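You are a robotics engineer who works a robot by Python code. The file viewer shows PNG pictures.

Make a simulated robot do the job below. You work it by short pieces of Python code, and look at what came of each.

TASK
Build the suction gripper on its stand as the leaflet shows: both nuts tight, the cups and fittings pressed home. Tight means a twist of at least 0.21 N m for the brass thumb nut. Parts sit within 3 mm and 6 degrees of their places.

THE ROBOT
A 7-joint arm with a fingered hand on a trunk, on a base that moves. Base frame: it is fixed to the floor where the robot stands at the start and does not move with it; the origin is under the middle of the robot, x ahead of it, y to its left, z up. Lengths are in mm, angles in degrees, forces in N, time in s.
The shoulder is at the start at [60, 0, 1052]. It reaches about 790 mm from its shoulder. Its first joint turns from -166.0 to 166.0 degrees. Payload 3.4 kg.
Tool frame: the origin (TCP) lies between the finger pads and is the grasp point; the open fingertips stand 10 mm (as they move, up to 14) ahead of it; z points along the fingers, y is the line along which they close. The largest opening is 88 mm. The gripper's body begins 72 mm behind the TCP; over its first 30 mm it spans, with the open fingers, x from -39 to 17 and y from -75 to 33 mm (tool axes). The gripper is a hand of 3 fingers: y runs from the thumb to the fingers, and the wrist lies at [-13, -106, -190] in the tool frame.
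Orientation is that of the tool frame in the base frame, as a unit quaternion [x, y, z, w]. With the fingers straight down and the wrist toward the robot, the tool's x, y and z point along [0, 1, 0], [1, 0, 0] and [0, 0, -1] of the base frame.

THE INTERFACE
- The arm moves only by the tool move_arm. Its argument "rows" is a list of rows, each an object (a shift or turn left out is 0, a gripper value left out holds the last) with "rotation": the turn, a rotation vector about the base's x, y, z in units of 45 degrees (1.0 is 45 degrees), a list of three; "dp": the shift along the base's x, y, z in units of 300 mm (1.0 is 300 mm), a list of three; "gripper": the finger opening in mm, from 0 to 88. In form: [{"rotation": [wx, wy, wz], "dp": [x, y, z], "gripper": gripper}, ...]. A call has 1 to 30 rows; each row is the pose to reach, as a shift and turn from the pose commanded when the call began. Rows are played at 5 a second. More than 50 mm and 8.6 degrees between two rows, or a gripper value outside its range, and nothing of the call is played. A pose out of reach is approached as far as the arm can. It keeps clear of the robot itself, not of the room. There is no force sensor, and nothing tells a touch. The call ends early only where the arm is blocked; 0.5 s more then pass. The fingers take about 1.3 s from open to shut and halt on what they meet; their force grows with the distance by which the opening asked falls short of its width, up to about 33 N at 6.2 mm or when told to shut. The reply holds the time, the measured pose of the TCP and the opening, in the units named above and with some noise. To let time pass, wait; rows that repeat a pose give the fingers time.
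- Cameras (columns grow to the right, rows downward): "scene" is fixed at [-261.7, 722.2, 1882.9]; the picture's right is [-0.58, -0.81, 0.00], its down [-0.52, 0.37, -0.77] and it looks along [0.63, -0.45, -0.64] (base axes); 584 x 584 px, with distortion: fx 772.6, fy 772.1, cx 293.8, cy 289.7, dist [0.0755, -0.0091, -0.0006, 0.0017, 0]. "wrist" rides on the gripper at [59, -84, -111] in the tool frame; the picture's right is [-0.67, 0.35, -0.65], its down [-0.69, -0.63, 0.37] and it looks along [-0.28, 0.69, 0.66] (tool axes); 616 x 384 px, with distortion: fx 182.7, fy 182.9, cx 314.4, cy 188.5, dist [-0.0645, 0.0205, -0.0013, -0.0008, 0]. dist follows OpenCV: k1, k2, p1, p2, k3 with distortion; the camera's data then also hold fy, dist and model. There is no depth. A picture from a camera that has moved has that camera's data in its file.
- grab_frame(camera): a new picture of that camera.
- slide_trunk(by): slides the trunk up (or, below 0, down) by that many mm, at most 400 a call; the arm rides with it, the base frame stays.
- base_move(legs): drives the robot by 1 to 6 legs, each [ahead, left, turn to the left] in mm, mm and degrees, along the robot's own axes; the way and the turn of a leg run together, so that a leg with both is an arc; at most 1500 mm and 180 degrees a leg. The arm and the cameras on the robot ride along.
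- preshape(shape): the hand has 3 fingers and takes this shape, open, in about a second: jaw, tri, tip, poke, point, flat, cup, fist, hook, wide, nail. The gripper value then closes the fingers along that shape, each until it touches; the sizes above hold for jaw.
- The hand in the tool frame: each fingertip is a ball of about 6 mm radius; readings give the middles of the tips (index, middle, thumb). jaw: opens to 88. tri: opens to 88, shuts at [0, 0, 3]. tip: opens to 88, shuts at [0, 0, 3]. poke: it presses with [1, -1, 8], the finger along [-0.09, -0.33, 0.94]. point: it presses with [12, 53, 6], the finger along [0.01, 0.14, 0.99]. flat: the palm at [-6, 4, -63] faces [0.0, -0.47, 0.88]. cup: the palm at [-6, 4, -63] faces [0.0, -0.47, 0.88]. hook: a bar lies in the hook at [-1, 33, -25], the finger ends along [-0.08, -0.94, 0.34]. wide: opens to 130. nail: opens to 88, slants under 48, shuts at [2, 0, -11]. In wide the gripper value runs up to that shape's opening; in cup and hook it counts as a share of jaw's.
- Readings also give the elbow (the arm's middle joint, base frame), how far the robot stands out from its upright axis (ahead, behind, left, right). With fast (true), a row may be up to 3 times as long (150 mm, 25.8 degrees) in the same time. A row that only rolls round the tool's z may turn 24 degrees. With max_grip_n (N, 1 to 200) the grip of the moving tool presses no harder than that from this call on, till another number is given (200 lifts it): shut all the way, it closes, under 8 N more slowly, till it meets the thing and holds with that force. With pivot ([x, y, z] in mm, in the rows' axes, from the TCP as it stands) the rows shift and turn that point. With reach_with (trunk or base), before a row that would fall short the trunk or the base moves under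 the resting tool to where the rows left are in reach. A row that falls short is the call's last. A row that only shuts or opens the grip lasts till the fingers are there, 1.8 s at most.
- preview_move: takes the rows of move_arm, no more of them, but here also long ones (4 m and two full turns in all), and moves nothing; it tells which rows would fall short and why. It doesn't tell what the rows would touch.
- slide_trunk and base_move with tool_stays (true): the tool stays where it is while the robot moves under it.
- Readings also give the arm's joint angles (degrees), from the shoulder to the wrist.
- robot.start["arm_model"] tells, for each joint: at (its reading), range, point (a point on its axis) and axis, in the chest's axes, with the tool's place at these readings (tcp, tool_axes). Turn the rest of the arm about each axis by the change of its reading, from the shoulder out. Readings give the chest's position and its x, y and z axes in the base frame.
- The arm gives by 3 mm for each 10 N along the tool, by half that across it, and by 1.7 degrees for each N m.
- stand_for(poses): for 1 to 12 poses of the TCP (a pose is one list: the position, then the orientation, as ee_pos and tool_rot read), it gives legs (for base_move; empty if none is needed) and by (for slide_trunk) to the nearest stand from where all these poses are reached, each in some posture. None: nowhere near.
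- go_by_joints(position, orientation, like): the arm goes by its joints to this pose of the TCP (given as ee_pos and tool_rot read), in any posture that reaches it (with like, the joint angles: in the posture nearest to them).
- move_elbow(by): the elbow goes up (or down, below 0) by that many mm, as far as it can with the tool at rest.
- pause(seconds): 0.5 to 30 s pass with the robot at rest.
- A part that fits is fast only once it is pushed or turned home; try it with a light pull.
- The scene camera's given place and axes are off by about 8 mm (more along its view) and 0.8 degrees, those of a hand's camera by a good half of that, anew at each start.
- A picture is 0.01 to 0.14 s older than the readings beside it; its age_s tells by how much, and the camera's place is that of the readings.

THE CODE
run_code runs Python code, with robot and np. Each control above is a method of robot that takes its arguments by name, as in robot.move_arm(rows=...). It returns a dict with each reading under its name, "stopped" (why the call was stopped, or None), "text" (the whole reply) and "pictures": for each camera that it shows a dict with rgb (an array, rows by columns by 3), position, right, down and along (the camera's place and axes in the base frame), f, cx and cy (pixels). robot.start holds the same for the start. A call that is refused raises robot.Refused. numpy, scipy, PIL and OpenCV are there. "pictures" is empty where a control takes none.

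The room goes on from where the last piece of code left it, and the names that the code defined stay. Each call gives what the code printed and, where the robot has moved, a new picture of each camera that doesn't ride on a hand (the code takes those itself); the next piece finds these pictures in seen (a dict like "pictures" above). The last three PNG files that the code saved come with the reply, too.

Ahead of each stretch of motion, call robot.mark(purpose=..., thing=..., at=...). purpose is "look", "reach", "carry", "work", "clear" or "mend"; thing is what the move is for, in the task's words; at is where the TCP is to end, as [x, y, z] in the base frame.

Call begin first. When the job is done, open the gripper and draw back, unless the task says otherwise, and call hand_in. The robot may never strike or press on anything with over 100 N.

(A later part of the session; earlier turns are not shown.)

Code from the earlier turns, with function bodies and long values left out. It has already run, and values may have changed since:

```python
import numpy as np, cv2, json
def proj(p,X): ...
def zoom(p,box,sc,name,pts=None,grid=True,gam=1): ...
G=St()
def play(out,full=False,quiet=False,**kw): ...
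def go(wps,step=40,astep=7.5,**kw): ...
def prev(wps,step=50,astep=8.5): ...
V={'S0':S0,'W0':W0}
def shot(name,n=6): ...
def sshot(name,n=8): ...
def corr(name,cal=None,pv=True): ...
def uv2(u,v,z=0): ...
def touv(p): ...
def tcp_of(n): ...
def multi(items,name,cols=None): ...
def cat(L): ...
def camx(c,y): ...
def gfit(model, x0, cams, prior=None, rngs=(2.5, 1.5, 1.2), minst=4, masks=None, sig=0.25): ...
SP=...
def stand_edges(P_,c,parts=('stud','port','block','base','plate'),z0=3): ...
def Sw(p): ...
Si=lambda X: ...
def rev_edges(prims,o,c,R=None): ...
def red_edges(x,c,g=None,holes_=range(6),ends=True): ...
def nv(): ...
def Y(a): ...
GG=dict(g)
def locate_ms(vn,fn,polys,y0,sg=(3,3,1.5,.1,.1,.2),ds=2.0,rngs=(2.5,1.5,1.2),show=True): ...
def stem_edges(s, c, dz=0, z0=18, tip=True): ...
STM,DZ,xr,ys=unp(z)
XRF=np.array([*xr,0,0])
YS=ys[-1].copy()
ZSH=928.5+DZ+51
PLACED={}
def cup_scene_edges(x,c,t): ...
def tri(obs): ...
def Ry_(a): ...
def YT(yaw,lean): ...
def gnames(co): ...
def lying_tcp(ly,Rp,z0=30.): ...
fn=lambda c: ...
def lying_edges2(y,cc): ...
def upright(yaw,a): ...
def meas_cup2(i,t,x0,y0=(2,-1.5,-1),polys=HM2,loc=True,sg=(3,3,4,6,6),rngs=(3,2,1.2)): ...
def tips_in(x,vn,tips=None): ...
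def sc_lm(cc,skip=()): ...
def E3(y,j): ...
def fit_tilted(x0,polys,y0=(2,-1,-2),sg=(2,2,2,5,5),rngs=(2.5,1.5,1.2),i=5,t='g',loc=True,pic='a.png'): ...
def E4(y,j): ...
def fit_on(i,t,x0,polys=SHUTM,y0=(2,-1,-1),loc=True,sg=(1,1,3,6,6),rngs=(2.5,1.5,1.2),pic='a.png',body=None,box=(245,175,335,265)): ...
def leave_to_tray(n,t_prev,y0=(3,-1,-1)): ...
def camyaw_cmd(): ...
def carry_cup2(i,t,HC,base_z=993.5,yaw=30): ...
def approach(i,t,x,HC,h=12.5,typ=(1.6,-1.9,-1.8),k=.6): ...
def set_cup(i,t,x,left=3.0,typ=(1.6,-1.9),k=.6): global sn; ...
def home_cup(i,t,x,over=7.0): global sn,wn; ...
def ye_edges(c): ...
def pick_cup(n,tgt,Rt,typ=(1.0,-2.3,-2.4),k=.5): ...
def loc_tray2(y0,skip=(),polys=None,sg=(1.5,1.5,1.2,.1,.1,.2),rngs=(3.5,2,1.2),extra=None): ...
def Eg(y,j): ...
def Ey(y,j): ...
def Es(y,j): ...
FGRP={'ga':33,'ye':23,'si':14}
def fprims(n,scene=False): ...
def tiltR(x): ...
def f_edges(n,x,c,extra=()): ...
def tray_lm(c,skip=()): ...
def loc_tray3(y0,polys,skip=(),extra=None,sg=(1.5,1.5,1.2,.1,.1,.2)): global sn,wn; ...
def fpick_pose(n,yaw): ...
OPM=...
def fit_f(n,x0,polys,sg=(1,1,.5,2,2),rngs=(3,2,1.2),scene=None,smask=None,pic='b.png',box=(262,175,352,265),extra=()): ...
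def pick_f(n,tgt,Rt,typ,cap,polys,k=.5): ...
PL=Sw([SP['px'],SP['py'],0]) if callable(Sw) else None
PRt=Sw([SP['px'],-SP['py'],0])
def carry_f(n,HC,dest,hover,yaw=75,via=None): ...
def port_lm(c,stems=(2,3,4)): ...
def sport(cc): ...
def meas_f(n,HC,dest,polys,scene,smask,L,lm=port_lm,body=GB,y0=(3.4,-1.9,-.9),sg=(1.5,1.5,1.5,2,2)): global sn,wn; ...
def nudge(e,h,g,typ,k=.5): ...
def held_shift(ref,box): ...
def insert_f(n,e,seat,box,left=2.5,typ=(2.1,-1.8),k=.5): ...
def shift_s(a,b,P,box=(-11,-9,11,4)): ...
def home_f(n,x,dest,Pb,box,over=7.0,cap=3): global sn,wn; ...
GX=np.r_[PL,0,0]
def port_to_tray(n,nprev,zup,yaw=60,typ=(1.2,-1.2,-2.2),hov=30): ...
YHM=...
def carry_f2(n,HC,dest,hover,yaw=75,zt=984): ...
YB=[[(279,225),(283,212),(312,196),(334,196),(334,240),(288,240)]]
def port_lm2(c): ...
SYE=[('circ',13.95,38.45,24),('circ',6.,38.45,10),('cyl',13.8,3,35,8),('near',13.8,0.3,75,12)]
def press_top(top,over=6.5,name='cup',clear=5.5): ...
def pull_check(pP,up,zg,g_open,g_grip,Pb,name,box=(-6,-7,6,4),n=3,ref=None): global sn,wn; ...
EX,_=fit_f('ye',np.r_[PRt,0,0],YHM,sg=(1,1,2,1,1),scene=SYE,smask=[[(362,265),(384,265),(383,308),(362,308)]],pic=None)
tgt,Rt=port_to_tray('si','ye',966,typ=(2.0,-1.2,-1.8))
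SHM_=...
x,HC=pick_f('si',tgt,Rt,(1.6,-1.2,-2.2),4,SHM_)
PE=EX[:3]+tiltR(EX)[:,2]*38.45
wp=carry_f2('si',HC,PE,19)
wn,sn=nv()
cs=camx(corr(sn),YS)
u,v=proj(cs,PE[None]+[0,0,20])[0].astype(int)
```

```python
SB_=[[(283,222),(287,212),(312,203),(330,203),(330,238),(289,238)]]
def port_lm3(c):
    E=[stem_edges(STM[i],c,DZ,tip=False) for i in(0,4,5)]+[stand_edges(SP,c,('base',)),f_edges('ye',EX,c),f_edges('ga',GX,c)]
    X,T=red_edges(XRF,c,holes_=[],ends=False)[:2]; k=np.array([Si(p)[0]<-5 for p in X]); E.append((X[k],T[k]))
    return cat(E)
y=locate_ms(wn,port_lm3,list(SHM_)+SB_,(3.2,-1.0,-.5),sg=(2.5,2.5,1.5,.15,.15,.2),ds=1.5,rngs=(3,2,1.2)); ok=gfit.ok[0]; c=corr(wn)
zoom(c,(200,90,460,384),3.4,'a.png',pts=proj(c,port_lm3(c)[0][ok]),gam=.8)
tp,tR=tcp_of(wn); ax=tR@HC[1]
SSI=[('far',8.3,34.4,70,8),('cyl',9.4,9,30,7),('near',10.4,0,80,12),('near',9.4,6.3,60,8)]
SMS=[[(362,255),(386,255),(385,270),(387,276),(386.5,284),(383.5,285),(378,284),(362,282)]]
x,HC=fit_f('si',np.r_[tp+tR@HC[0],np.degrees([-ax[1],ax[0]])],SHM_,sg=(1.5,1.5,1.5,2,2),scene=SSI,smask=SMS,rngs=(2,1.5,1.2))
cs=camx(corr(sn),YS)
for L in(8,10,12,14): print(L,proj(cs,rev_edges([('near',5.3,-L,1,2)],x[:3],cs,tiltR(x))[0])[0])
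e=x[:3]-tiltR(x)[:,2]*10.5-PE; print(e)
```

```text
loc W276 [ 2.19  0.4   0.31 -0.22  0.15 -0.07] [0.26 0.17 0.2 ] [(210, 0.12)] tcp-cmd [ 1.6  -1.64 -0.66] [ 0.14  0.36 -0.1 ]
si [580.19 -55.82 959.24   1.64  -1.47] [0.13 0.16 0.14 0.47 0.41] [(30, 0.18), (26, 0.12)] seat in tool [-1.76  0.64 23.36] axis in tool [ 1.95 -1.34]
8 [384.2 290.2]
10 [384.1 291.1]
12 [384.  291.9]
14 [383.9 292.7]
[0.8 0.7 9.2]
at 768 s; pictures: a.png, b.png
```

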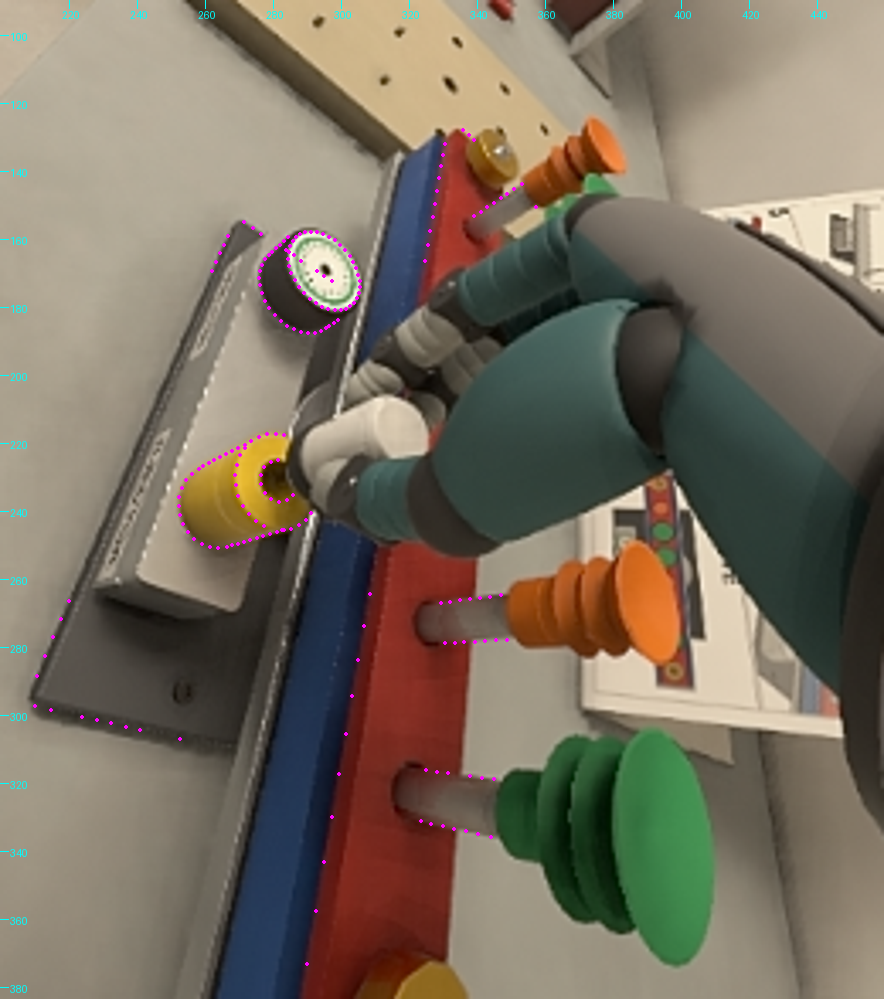

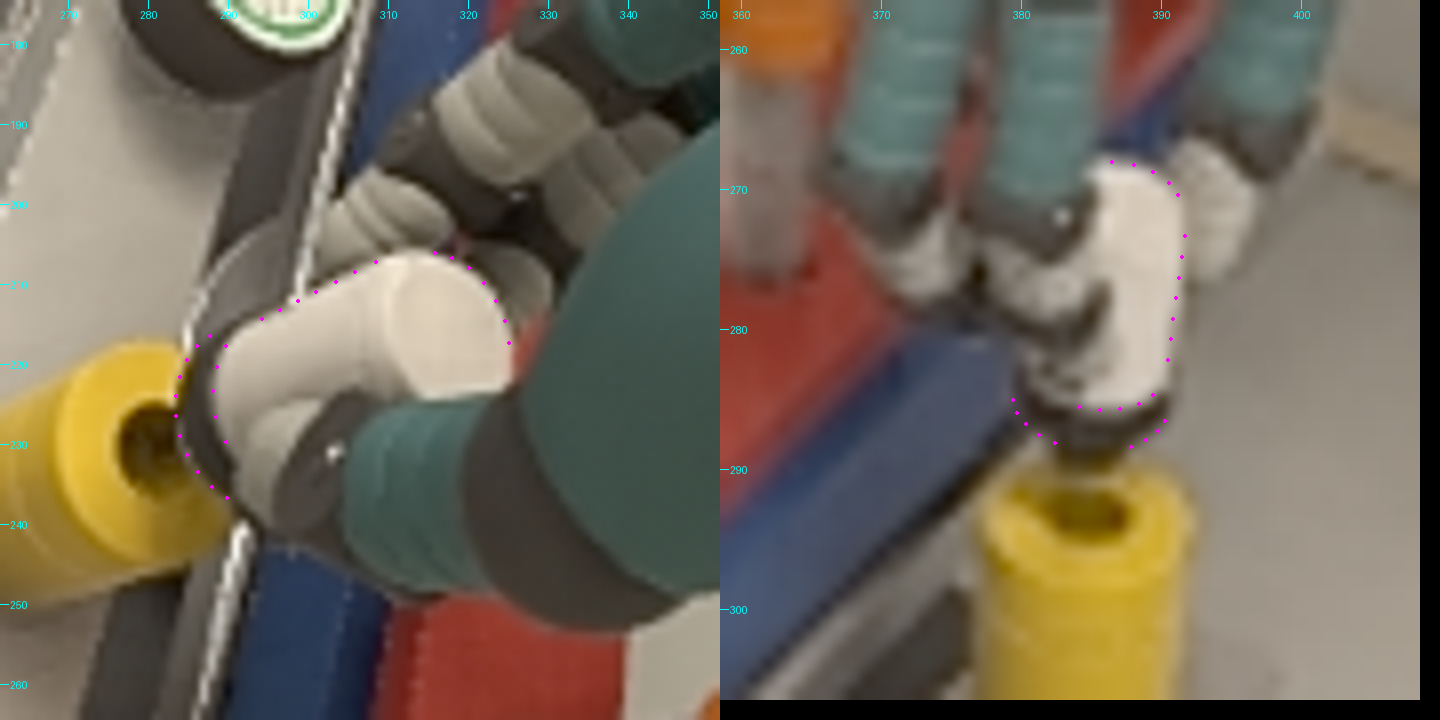

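```python
nudge(e,3.0,FGRP['si'],(1.3,-1.8,-1.3))
SMS=[[(362,255),(386,255),(384.7,272.5),(386.8,278.5),(386.3,286.5),(383.3,287.5),(378,286.5),(362,284)]]
def fit_f_(*a,**k): k.setdefault('rngs',(2,1.5,1.2)); return _fit_f(*a,**k)
_fit_f=fit_f; fit_f=fit_f_
x,HC,e=meas_f('si',HC,PE,SHM_,SSI,SMS,10,lm=port_lm3,body=SB_,y0=(2.6,-.3,0))
```

```text
t 768.5 pos [576.1 -56.  978. ] err [-0.3 -0.4  0.6] rerr [0.1, 0.35, 0.14] w 12.8 stop None
  J [15.4, 4.8, -11.4, 89.3, 37.3, 94.0, -101.6] elb [287.1, -125.2, 1155.2] base [179.8, -140.1, 19.9] chest [176.8, -142.4, 899.4] tips [[5.5, 12.0, 4.3], [-10.3, 11.9, 3.0], [0.7, -15.3, 3.0]]
W277
loc W277 [ 3.8  -0.84 -0.03 -0.06  0.1  -0.02] [0.26 0.17 0.2 ] [(203, 0.18)] tcp-cmd [ 1.98 -1.03 -0.58] [ 0.19  0.39 -0.03]
si [579.84 -55.81 953.54   1.9   -1.32] [0.12 0.16 0.13 0.46 0.38] [(30, 0.15), (29, 0.13)] seat in tool [-1.69  0.62 23.27] axis in tool [ 1.84 -1.55]
shank end - hole [0.4 0.7 4. ] seat above 13.99
at 768 s; pictures: scene, b.png
```

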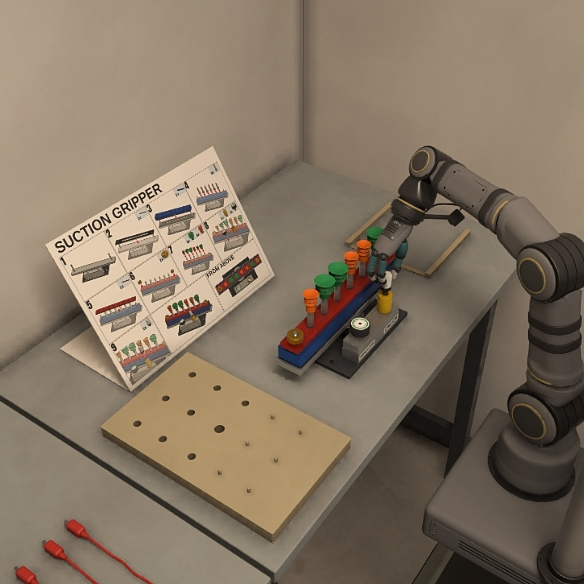

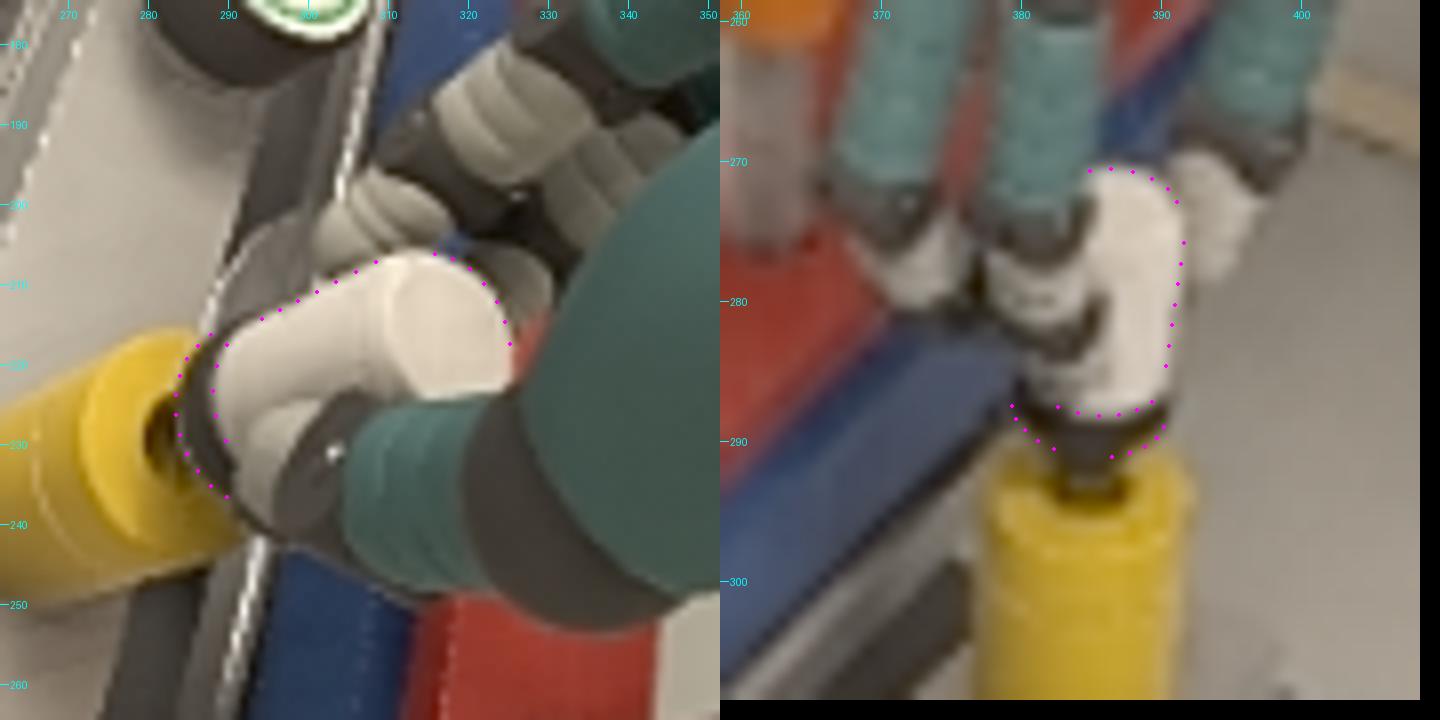

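```python
ok_=insert_f('si',e,13.99,(300,204,324,223),left=3.3,typ=(1.5,-1.7))
wn,sn=nv(); shot(wn); sshot(sn); print(wn)
locate_ms(wn,port_lm3,list(OPM)+SB_,(3.2,-.8,-.2),sg=(2,2,1.5,.15,.15,.2),ds=1.5)
x,_=fit_f('si',np.r_[PE+[0,0,1.2],0,0],OPM,sg=(1,1,3,3,3),scene=SSI,smask=[[(362,255),(382,255),(381,292),(362,292)]]); print('seat - hole',x[:3]-PE)
```

```text
t 769.4 pos [575.4 -57.8 968.6] err [-0.8 -1.8 -0.8] rerr [0.1, 0.35, 0.14] w 12.8 stop None
  J [15.4, 4.4, -11.4, 91.3, 37.2, 92.7, -102.6] elb [288.1, -124.5, 1157.4] base [179.8, -140.1, 19.9] chest [176.7, -142.4, 899.4] tips [[5.5, 12.0, 4.3], [-10.3, 11.9, 3.0], [0.7, -15.3, 3.0]]
in-hand shift [0 0] 0.99 z err -0.7962453707124268
t 771.4 pos [574.8 -58.2 965.7] err [-1.4 -2.2 -1. ] rerr [0.1, 0.23, 0.14] w 32.6 stop None
  J [15.4, 4.5, -11.4, 91.8, 37.2, 92.3, -103.0] elb [288.1, -124.5, 1157.4] base [179.8, -140.1, 19.9] chest [176.7, -142.4, 899.4] tips [[4.5, 24.4, 4.3], [-9.5, 23.9, 2.1], [-0.6, -24.7, 3.2]]
W278
loc W278 [ 4.42 -1.46 -1.91 -0.04  0.18 -0.04] [0.29 0.16 0.2 ] [(176, 0.12)] tcp-cmd [ 1.5  -1.94 -1.97] [ 0.2   0.4  -0.01]
si [579.59 -55.91 940.39   1.6    0.09] [0.11 0.13 0.12 0.39 0.35] [(43, 0.2), (33, 0.17)] seat in tool [-2.18  1.76 24.34] axis in tool [ 0.43 -1.38]
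seat - hole [-0.1  0.3  0.8]
at 771 s; pictures: scene, b.png
```

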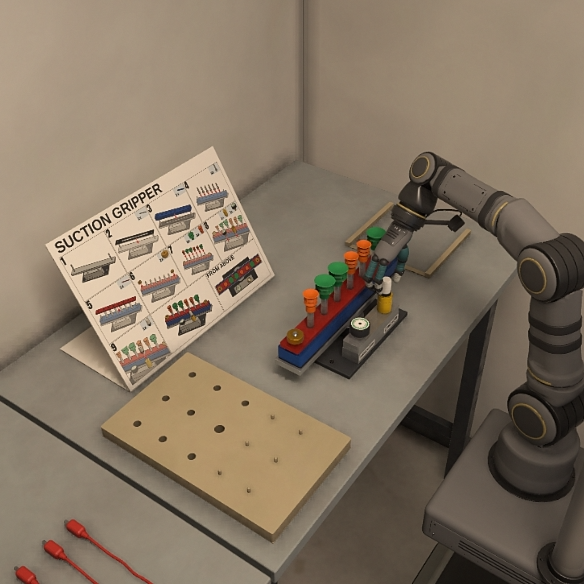

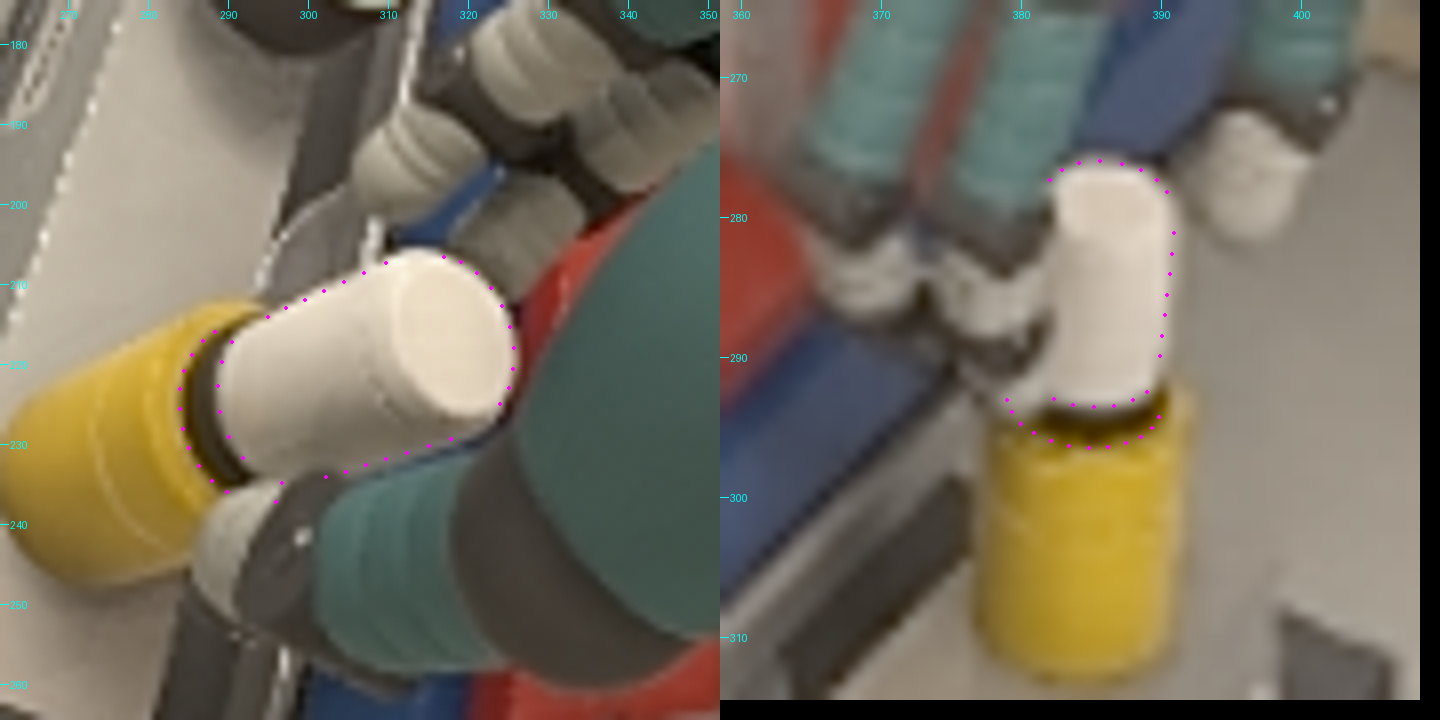

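```python
GS=0; FEAT='lum'
x[3:]*=.3
home_f('si',x,PE,PE,(-1,-3,6,4),over=6.5)
```

```text
t 774.7 pos [575.1 -56.4 983.3] err [-1.2 -0.4  4.2] rerr [0.23, 0.01, -0.09] w 0.0 stop None
  J [15.5, 4.6, -11.3, 88.6, 37.4, 94.7, -101.2] elb [288.1, -124.5, 1157.4] base [179.8, -140.1, 19.9] chest [176.2, -143.5, 898.2] tips [[5.0, 1.3, 2.9], [-8.9, 3.5, 1.5], [-0.5, -1.9, 2.2]]
W279 press shift [-0.2  0.5 -1.2]
t 778.3 pos [574.8 -56.4 962.8] err [-1.5 -0.4 -0.4] rerr [0.22, 0.12, 0.03] w 16.9 stop None
  J [15.5, 4.5, -11.3, 92.4, 37.2, 91.8, -103.3] elb [288.1, -124.5, 1157.4] base [179.8, -140.1, 19.9] chest [177.5, -143.5, 897.6] tips [[5.0, 13.6, 3.1], [-9.4, 14.0, 3.2], [-0.6, -15.0, 1.9]]
t 779.1 pos [574.3 -56.7 968.8] err [-2.  -0.7 -0.4] rerr [0.22, 0.24, 0.03] w 16.7 stop None
  J [15.5, 4.3, -11.3, 91.7, 37.1, 92.5, -102.7] elb [289.1, -127.3, 1156.5] base [179.8, -140.1, 19.9] chest [177.6, -143.5, 897.6] tips [[5.3, 11.7, 2.9], [-9.4, 14.0, 3.2], [-0.6, -15.0, 1.9]]
W280 hand rose 6.0 part shift [ 0.   0.  -0.1]
vs before press [-0.   0.5 -1.3]
at 779 s; pictures: scene, a.png, b.png
```

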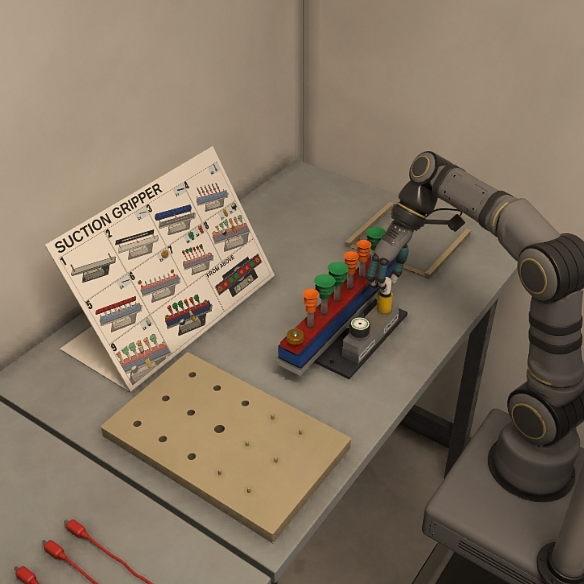

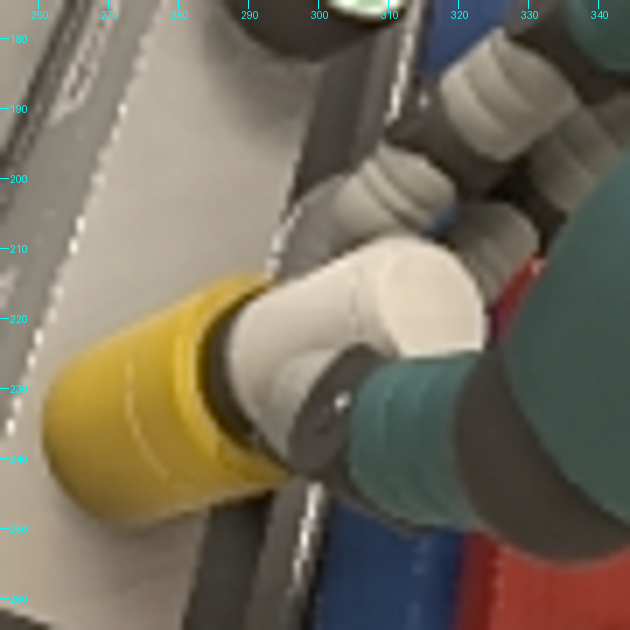

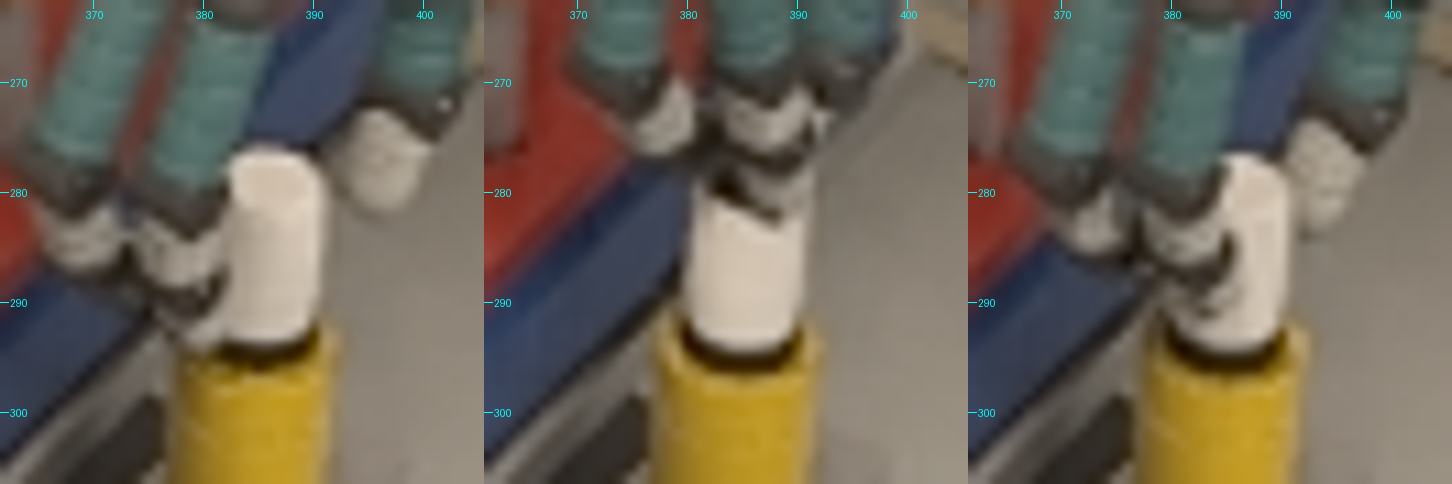

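```python
p=G.p.copy(); R=G.R; u0,v0,_=touv(p); pe=uv2(430,-235,1065)
robot.mark(purpose='clear',thing='silencer',at=list(pe))
play([(p,R,40),(p+[0,0,8],R,40),(np.r_[p[:2],994],R,44)],quiet=True,max_grip_n=200)
r=go([(uv2(u0-12,v0,1016),Y(72),60),(uv2(u0-55,v0+8,1048),Y(52),80),(pe,Y(35),88),(pe,Y(35),88)],step=35,full=True)
wn,sn=nv(); shot(wn); sshot(sn,16); print(wn)
zoom(V[sn],(262,212,422,392),6,'a.png',gam=.75); zoom(corr(wn),(130,0,490,384),2.8,'b.png',gam=.8)
```

```text
t 783.4 pos [ 482.9  -75.6 1065.9] err [-1.4 -1.   0.9] rerr [0.4, -0.25, -0.18] w 82.8 stop None
  J [21.1, -27.6, -7.4, 103.3, 29.5, 85.9, -60.2] elb [141.2, -126.6, 1144.5] base [179.8, -140.1, 19.9] chest [177.2, -143.5, 897.6] tips [[5.1, 48.9, 1.5], [-10.6, 49.4, 3.3], [-0.3, -49.6, 1.5]]
W281
at 783 s; pictures: scene, a.png, b.png
```

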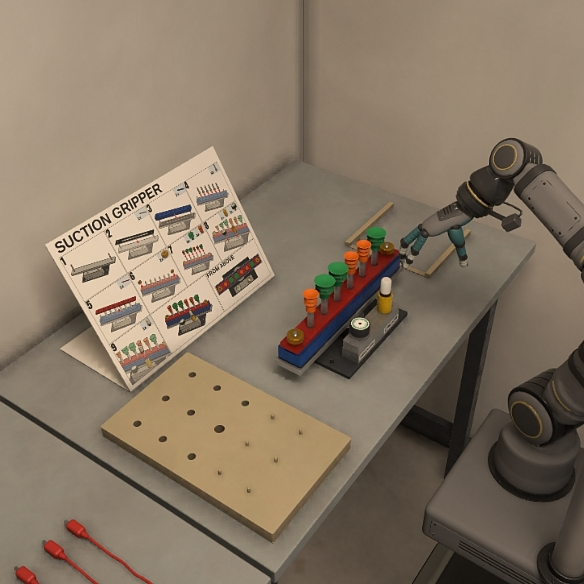

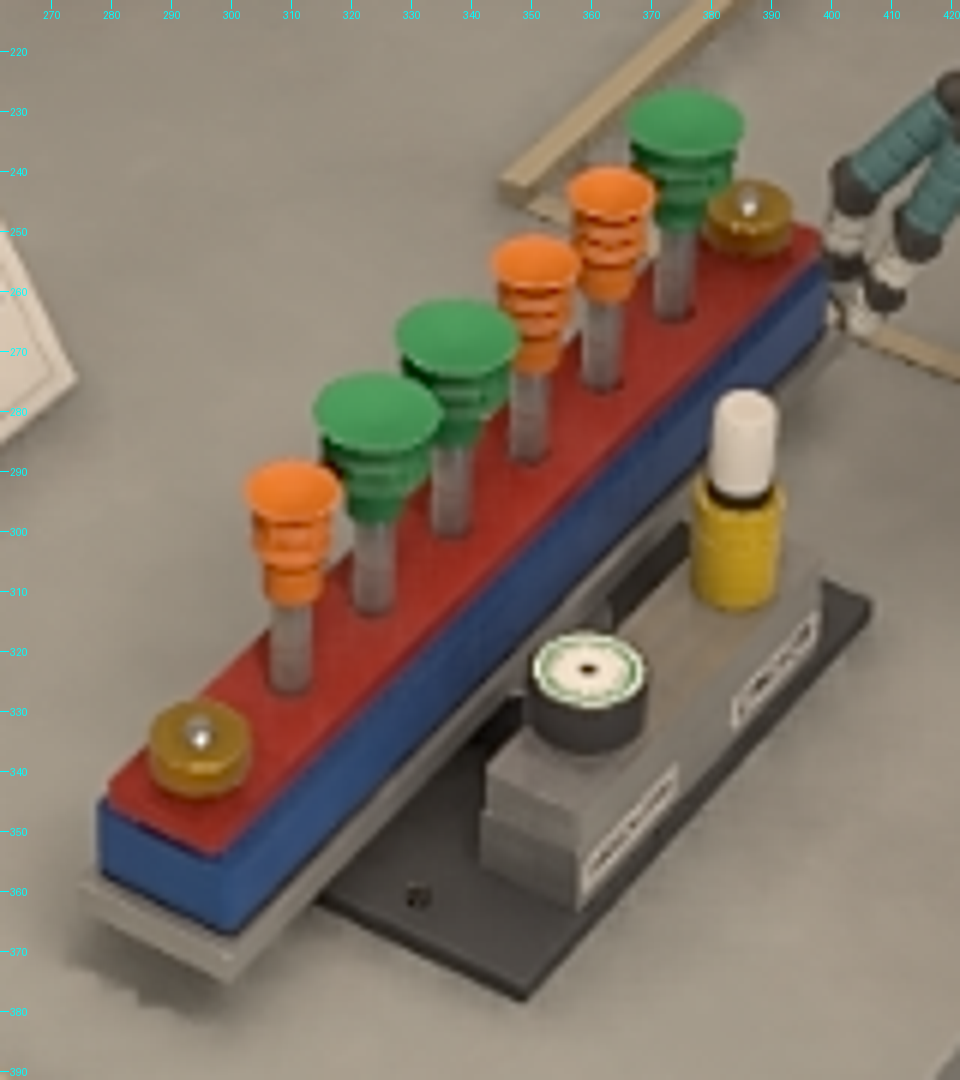

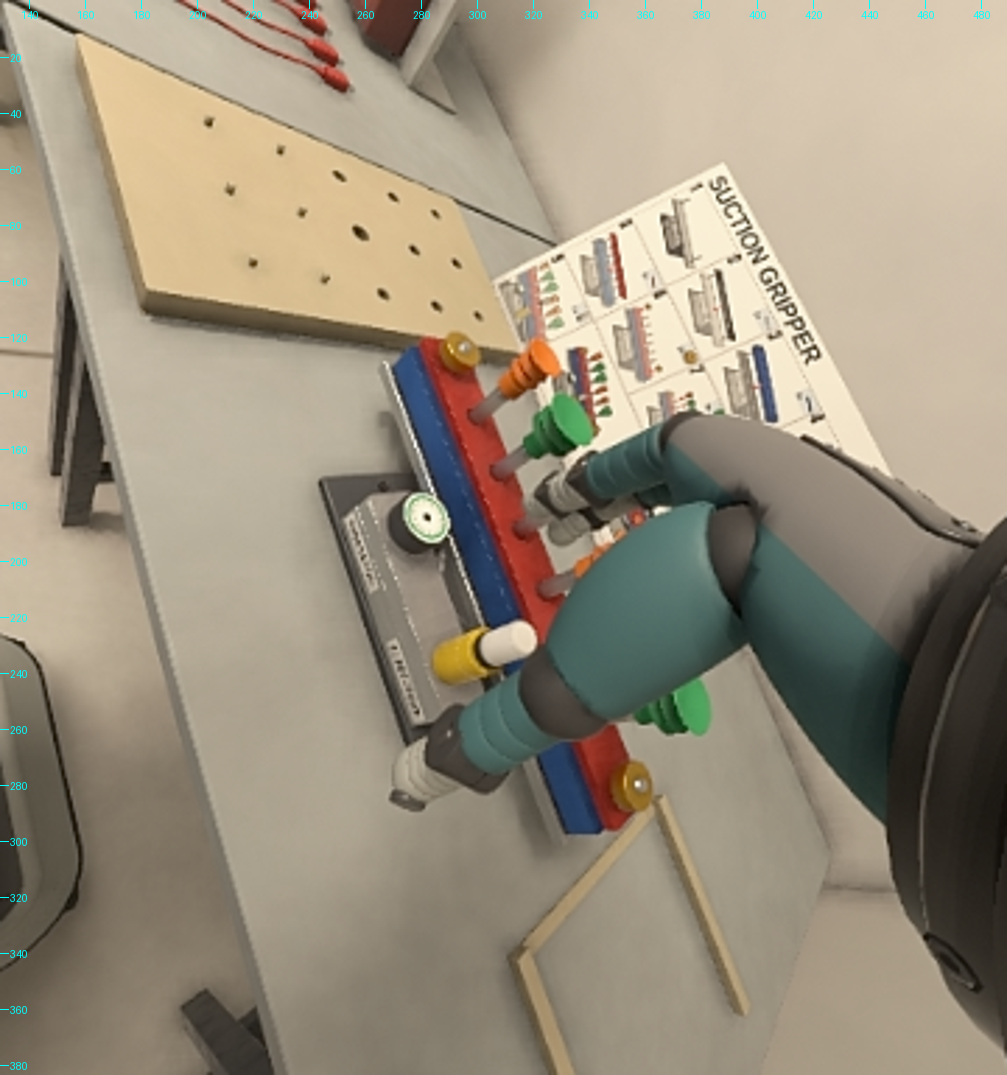

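```python
cs=camx(corr(sn),YS)
for i in range(6):
    t=PLACED[i]; x0=np.r_[STM[i,:2],ZSH,0,0]
    x,sd,info=gfit(lambda y,j:(cs,)+cup_scene_edges(y,cs,t),x0,[cs],prior=lambda y:(y-x0)/np.array([.3,.3,3,1.5,1.5]),rngs=(1.5,1.2))
    print('cup',i,t,'dz %.1f'%(x[2]-ZSH),'tilt',np.round(x[3:],1),info)
for n,P,pr in(('ga',PL,[('circ',16.7,28.6,30),('near',18.6,10.7,70,10)]),('ye',PRt,[('cyl',13.8,3,35,8),('near',13.8,.3,75,12),('near',13.95,38.45,75,10)]),('si',PE,SSI)):
    x0=np.r_[P,0,0]
    x,sd,info=gfit(lambda y,j:(cs,)+rev_edges(pr,y[:3],cs,tiltR(y)),x0,[cs],prior=lambda y:(y-x0)/np.array([.3,.3,3,1.5,1.5]),rngs=(1.5,1.2)); print(n,'dz %.1f'%(x[2]-P[2]),'tilt',np.round(x[3:],1),info)
print(GG)
for nm,S_ in(('left',Sw([0,SP['sd'],0])),('right',Sw([0,-SP['sd'],0]))):
    hn=GG['nz']-GG['nb']; x0=np.r_[S_[:2],940.4+hn]
    x,sd,info=gfit(lambda y,j:(cs,)+rev_edges([('far',GG['nr'],0,80,14),('near',GG['nr'],-hn,70,12)],y,cs),x0,[cs],prior=lambda y:(y-x0)/np.array([.3,.3,4]),rngs=(2.5,1.5,1.2)); print(nm,'nut top %.1f'%x[2],'underside above bar %.1f'%(x[2]-hn-940.4),info)
FEAT='yb'
print('nuts since the first cup:',shift_s('S208',sn,Sw([0,SP['sd'],45]),box=(-9,-8,9,8)),shift_s('S224',sn,Sw([0,-SP['sd'],45]),box=(-4,-8,9,8)))
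```

```text
cup 0 o dz 0.2 tilt [-0.7 -1.2] [(53, 0.18)]
cup 1 g dz -0.1 tilt [-0.3 -0.7] [(52, 0.1)]
cup 2 g dz 0.1 tilt [-0.1 -1. ] [(47, 0.12)]
cup 3 o dz 0.3 tilt [-0.5 -0.5] [(47, 0.18)]
cup 4 o dz 0.4 tilt [-0.4 -1.2] [(53, 0.2)]
cup 5 g dz 0.1 tilt [-0.1  0.5] [(51, 0.12)]
ga dz 0.2 tilt [-0.8 -1. ] [(39, 0.09)]
ye dz 0.5 tilt [2.4 2.1] [(33, 0.1)]
si dz 0.1 tilt [-0.5 -0.9] [(42, 0.1)]
{'nr': np.float64(14.655975971609429), 'nz': np.float64(888.1685017178135), 'nh': np.float64(4.139604006937123), 'nb': np.float64(877.1798345131351), 'gr': np.float64(19.024771388898593), 'gz': np.float64(909.209474381125), 'or': np.float64(13.9036034336863), 'oz': np.float64(909.3084145675099), 'gn': np.float64(8.766390275737397), 'on': np.float64(8.88943345701997)}
left nut top 955.5 underside above bar 4.1 [(26, 0.1)]
right nut top 955.8 underside above bar 4.4 [(25, 0.09)]
nuts since the first cup: [ 0. -0.  0.] [ 0.   0.  -0.1]
at 783 s; pictures: none, as the robot has not moved
```

Request:
hand_in()

```text
Handed in.
```

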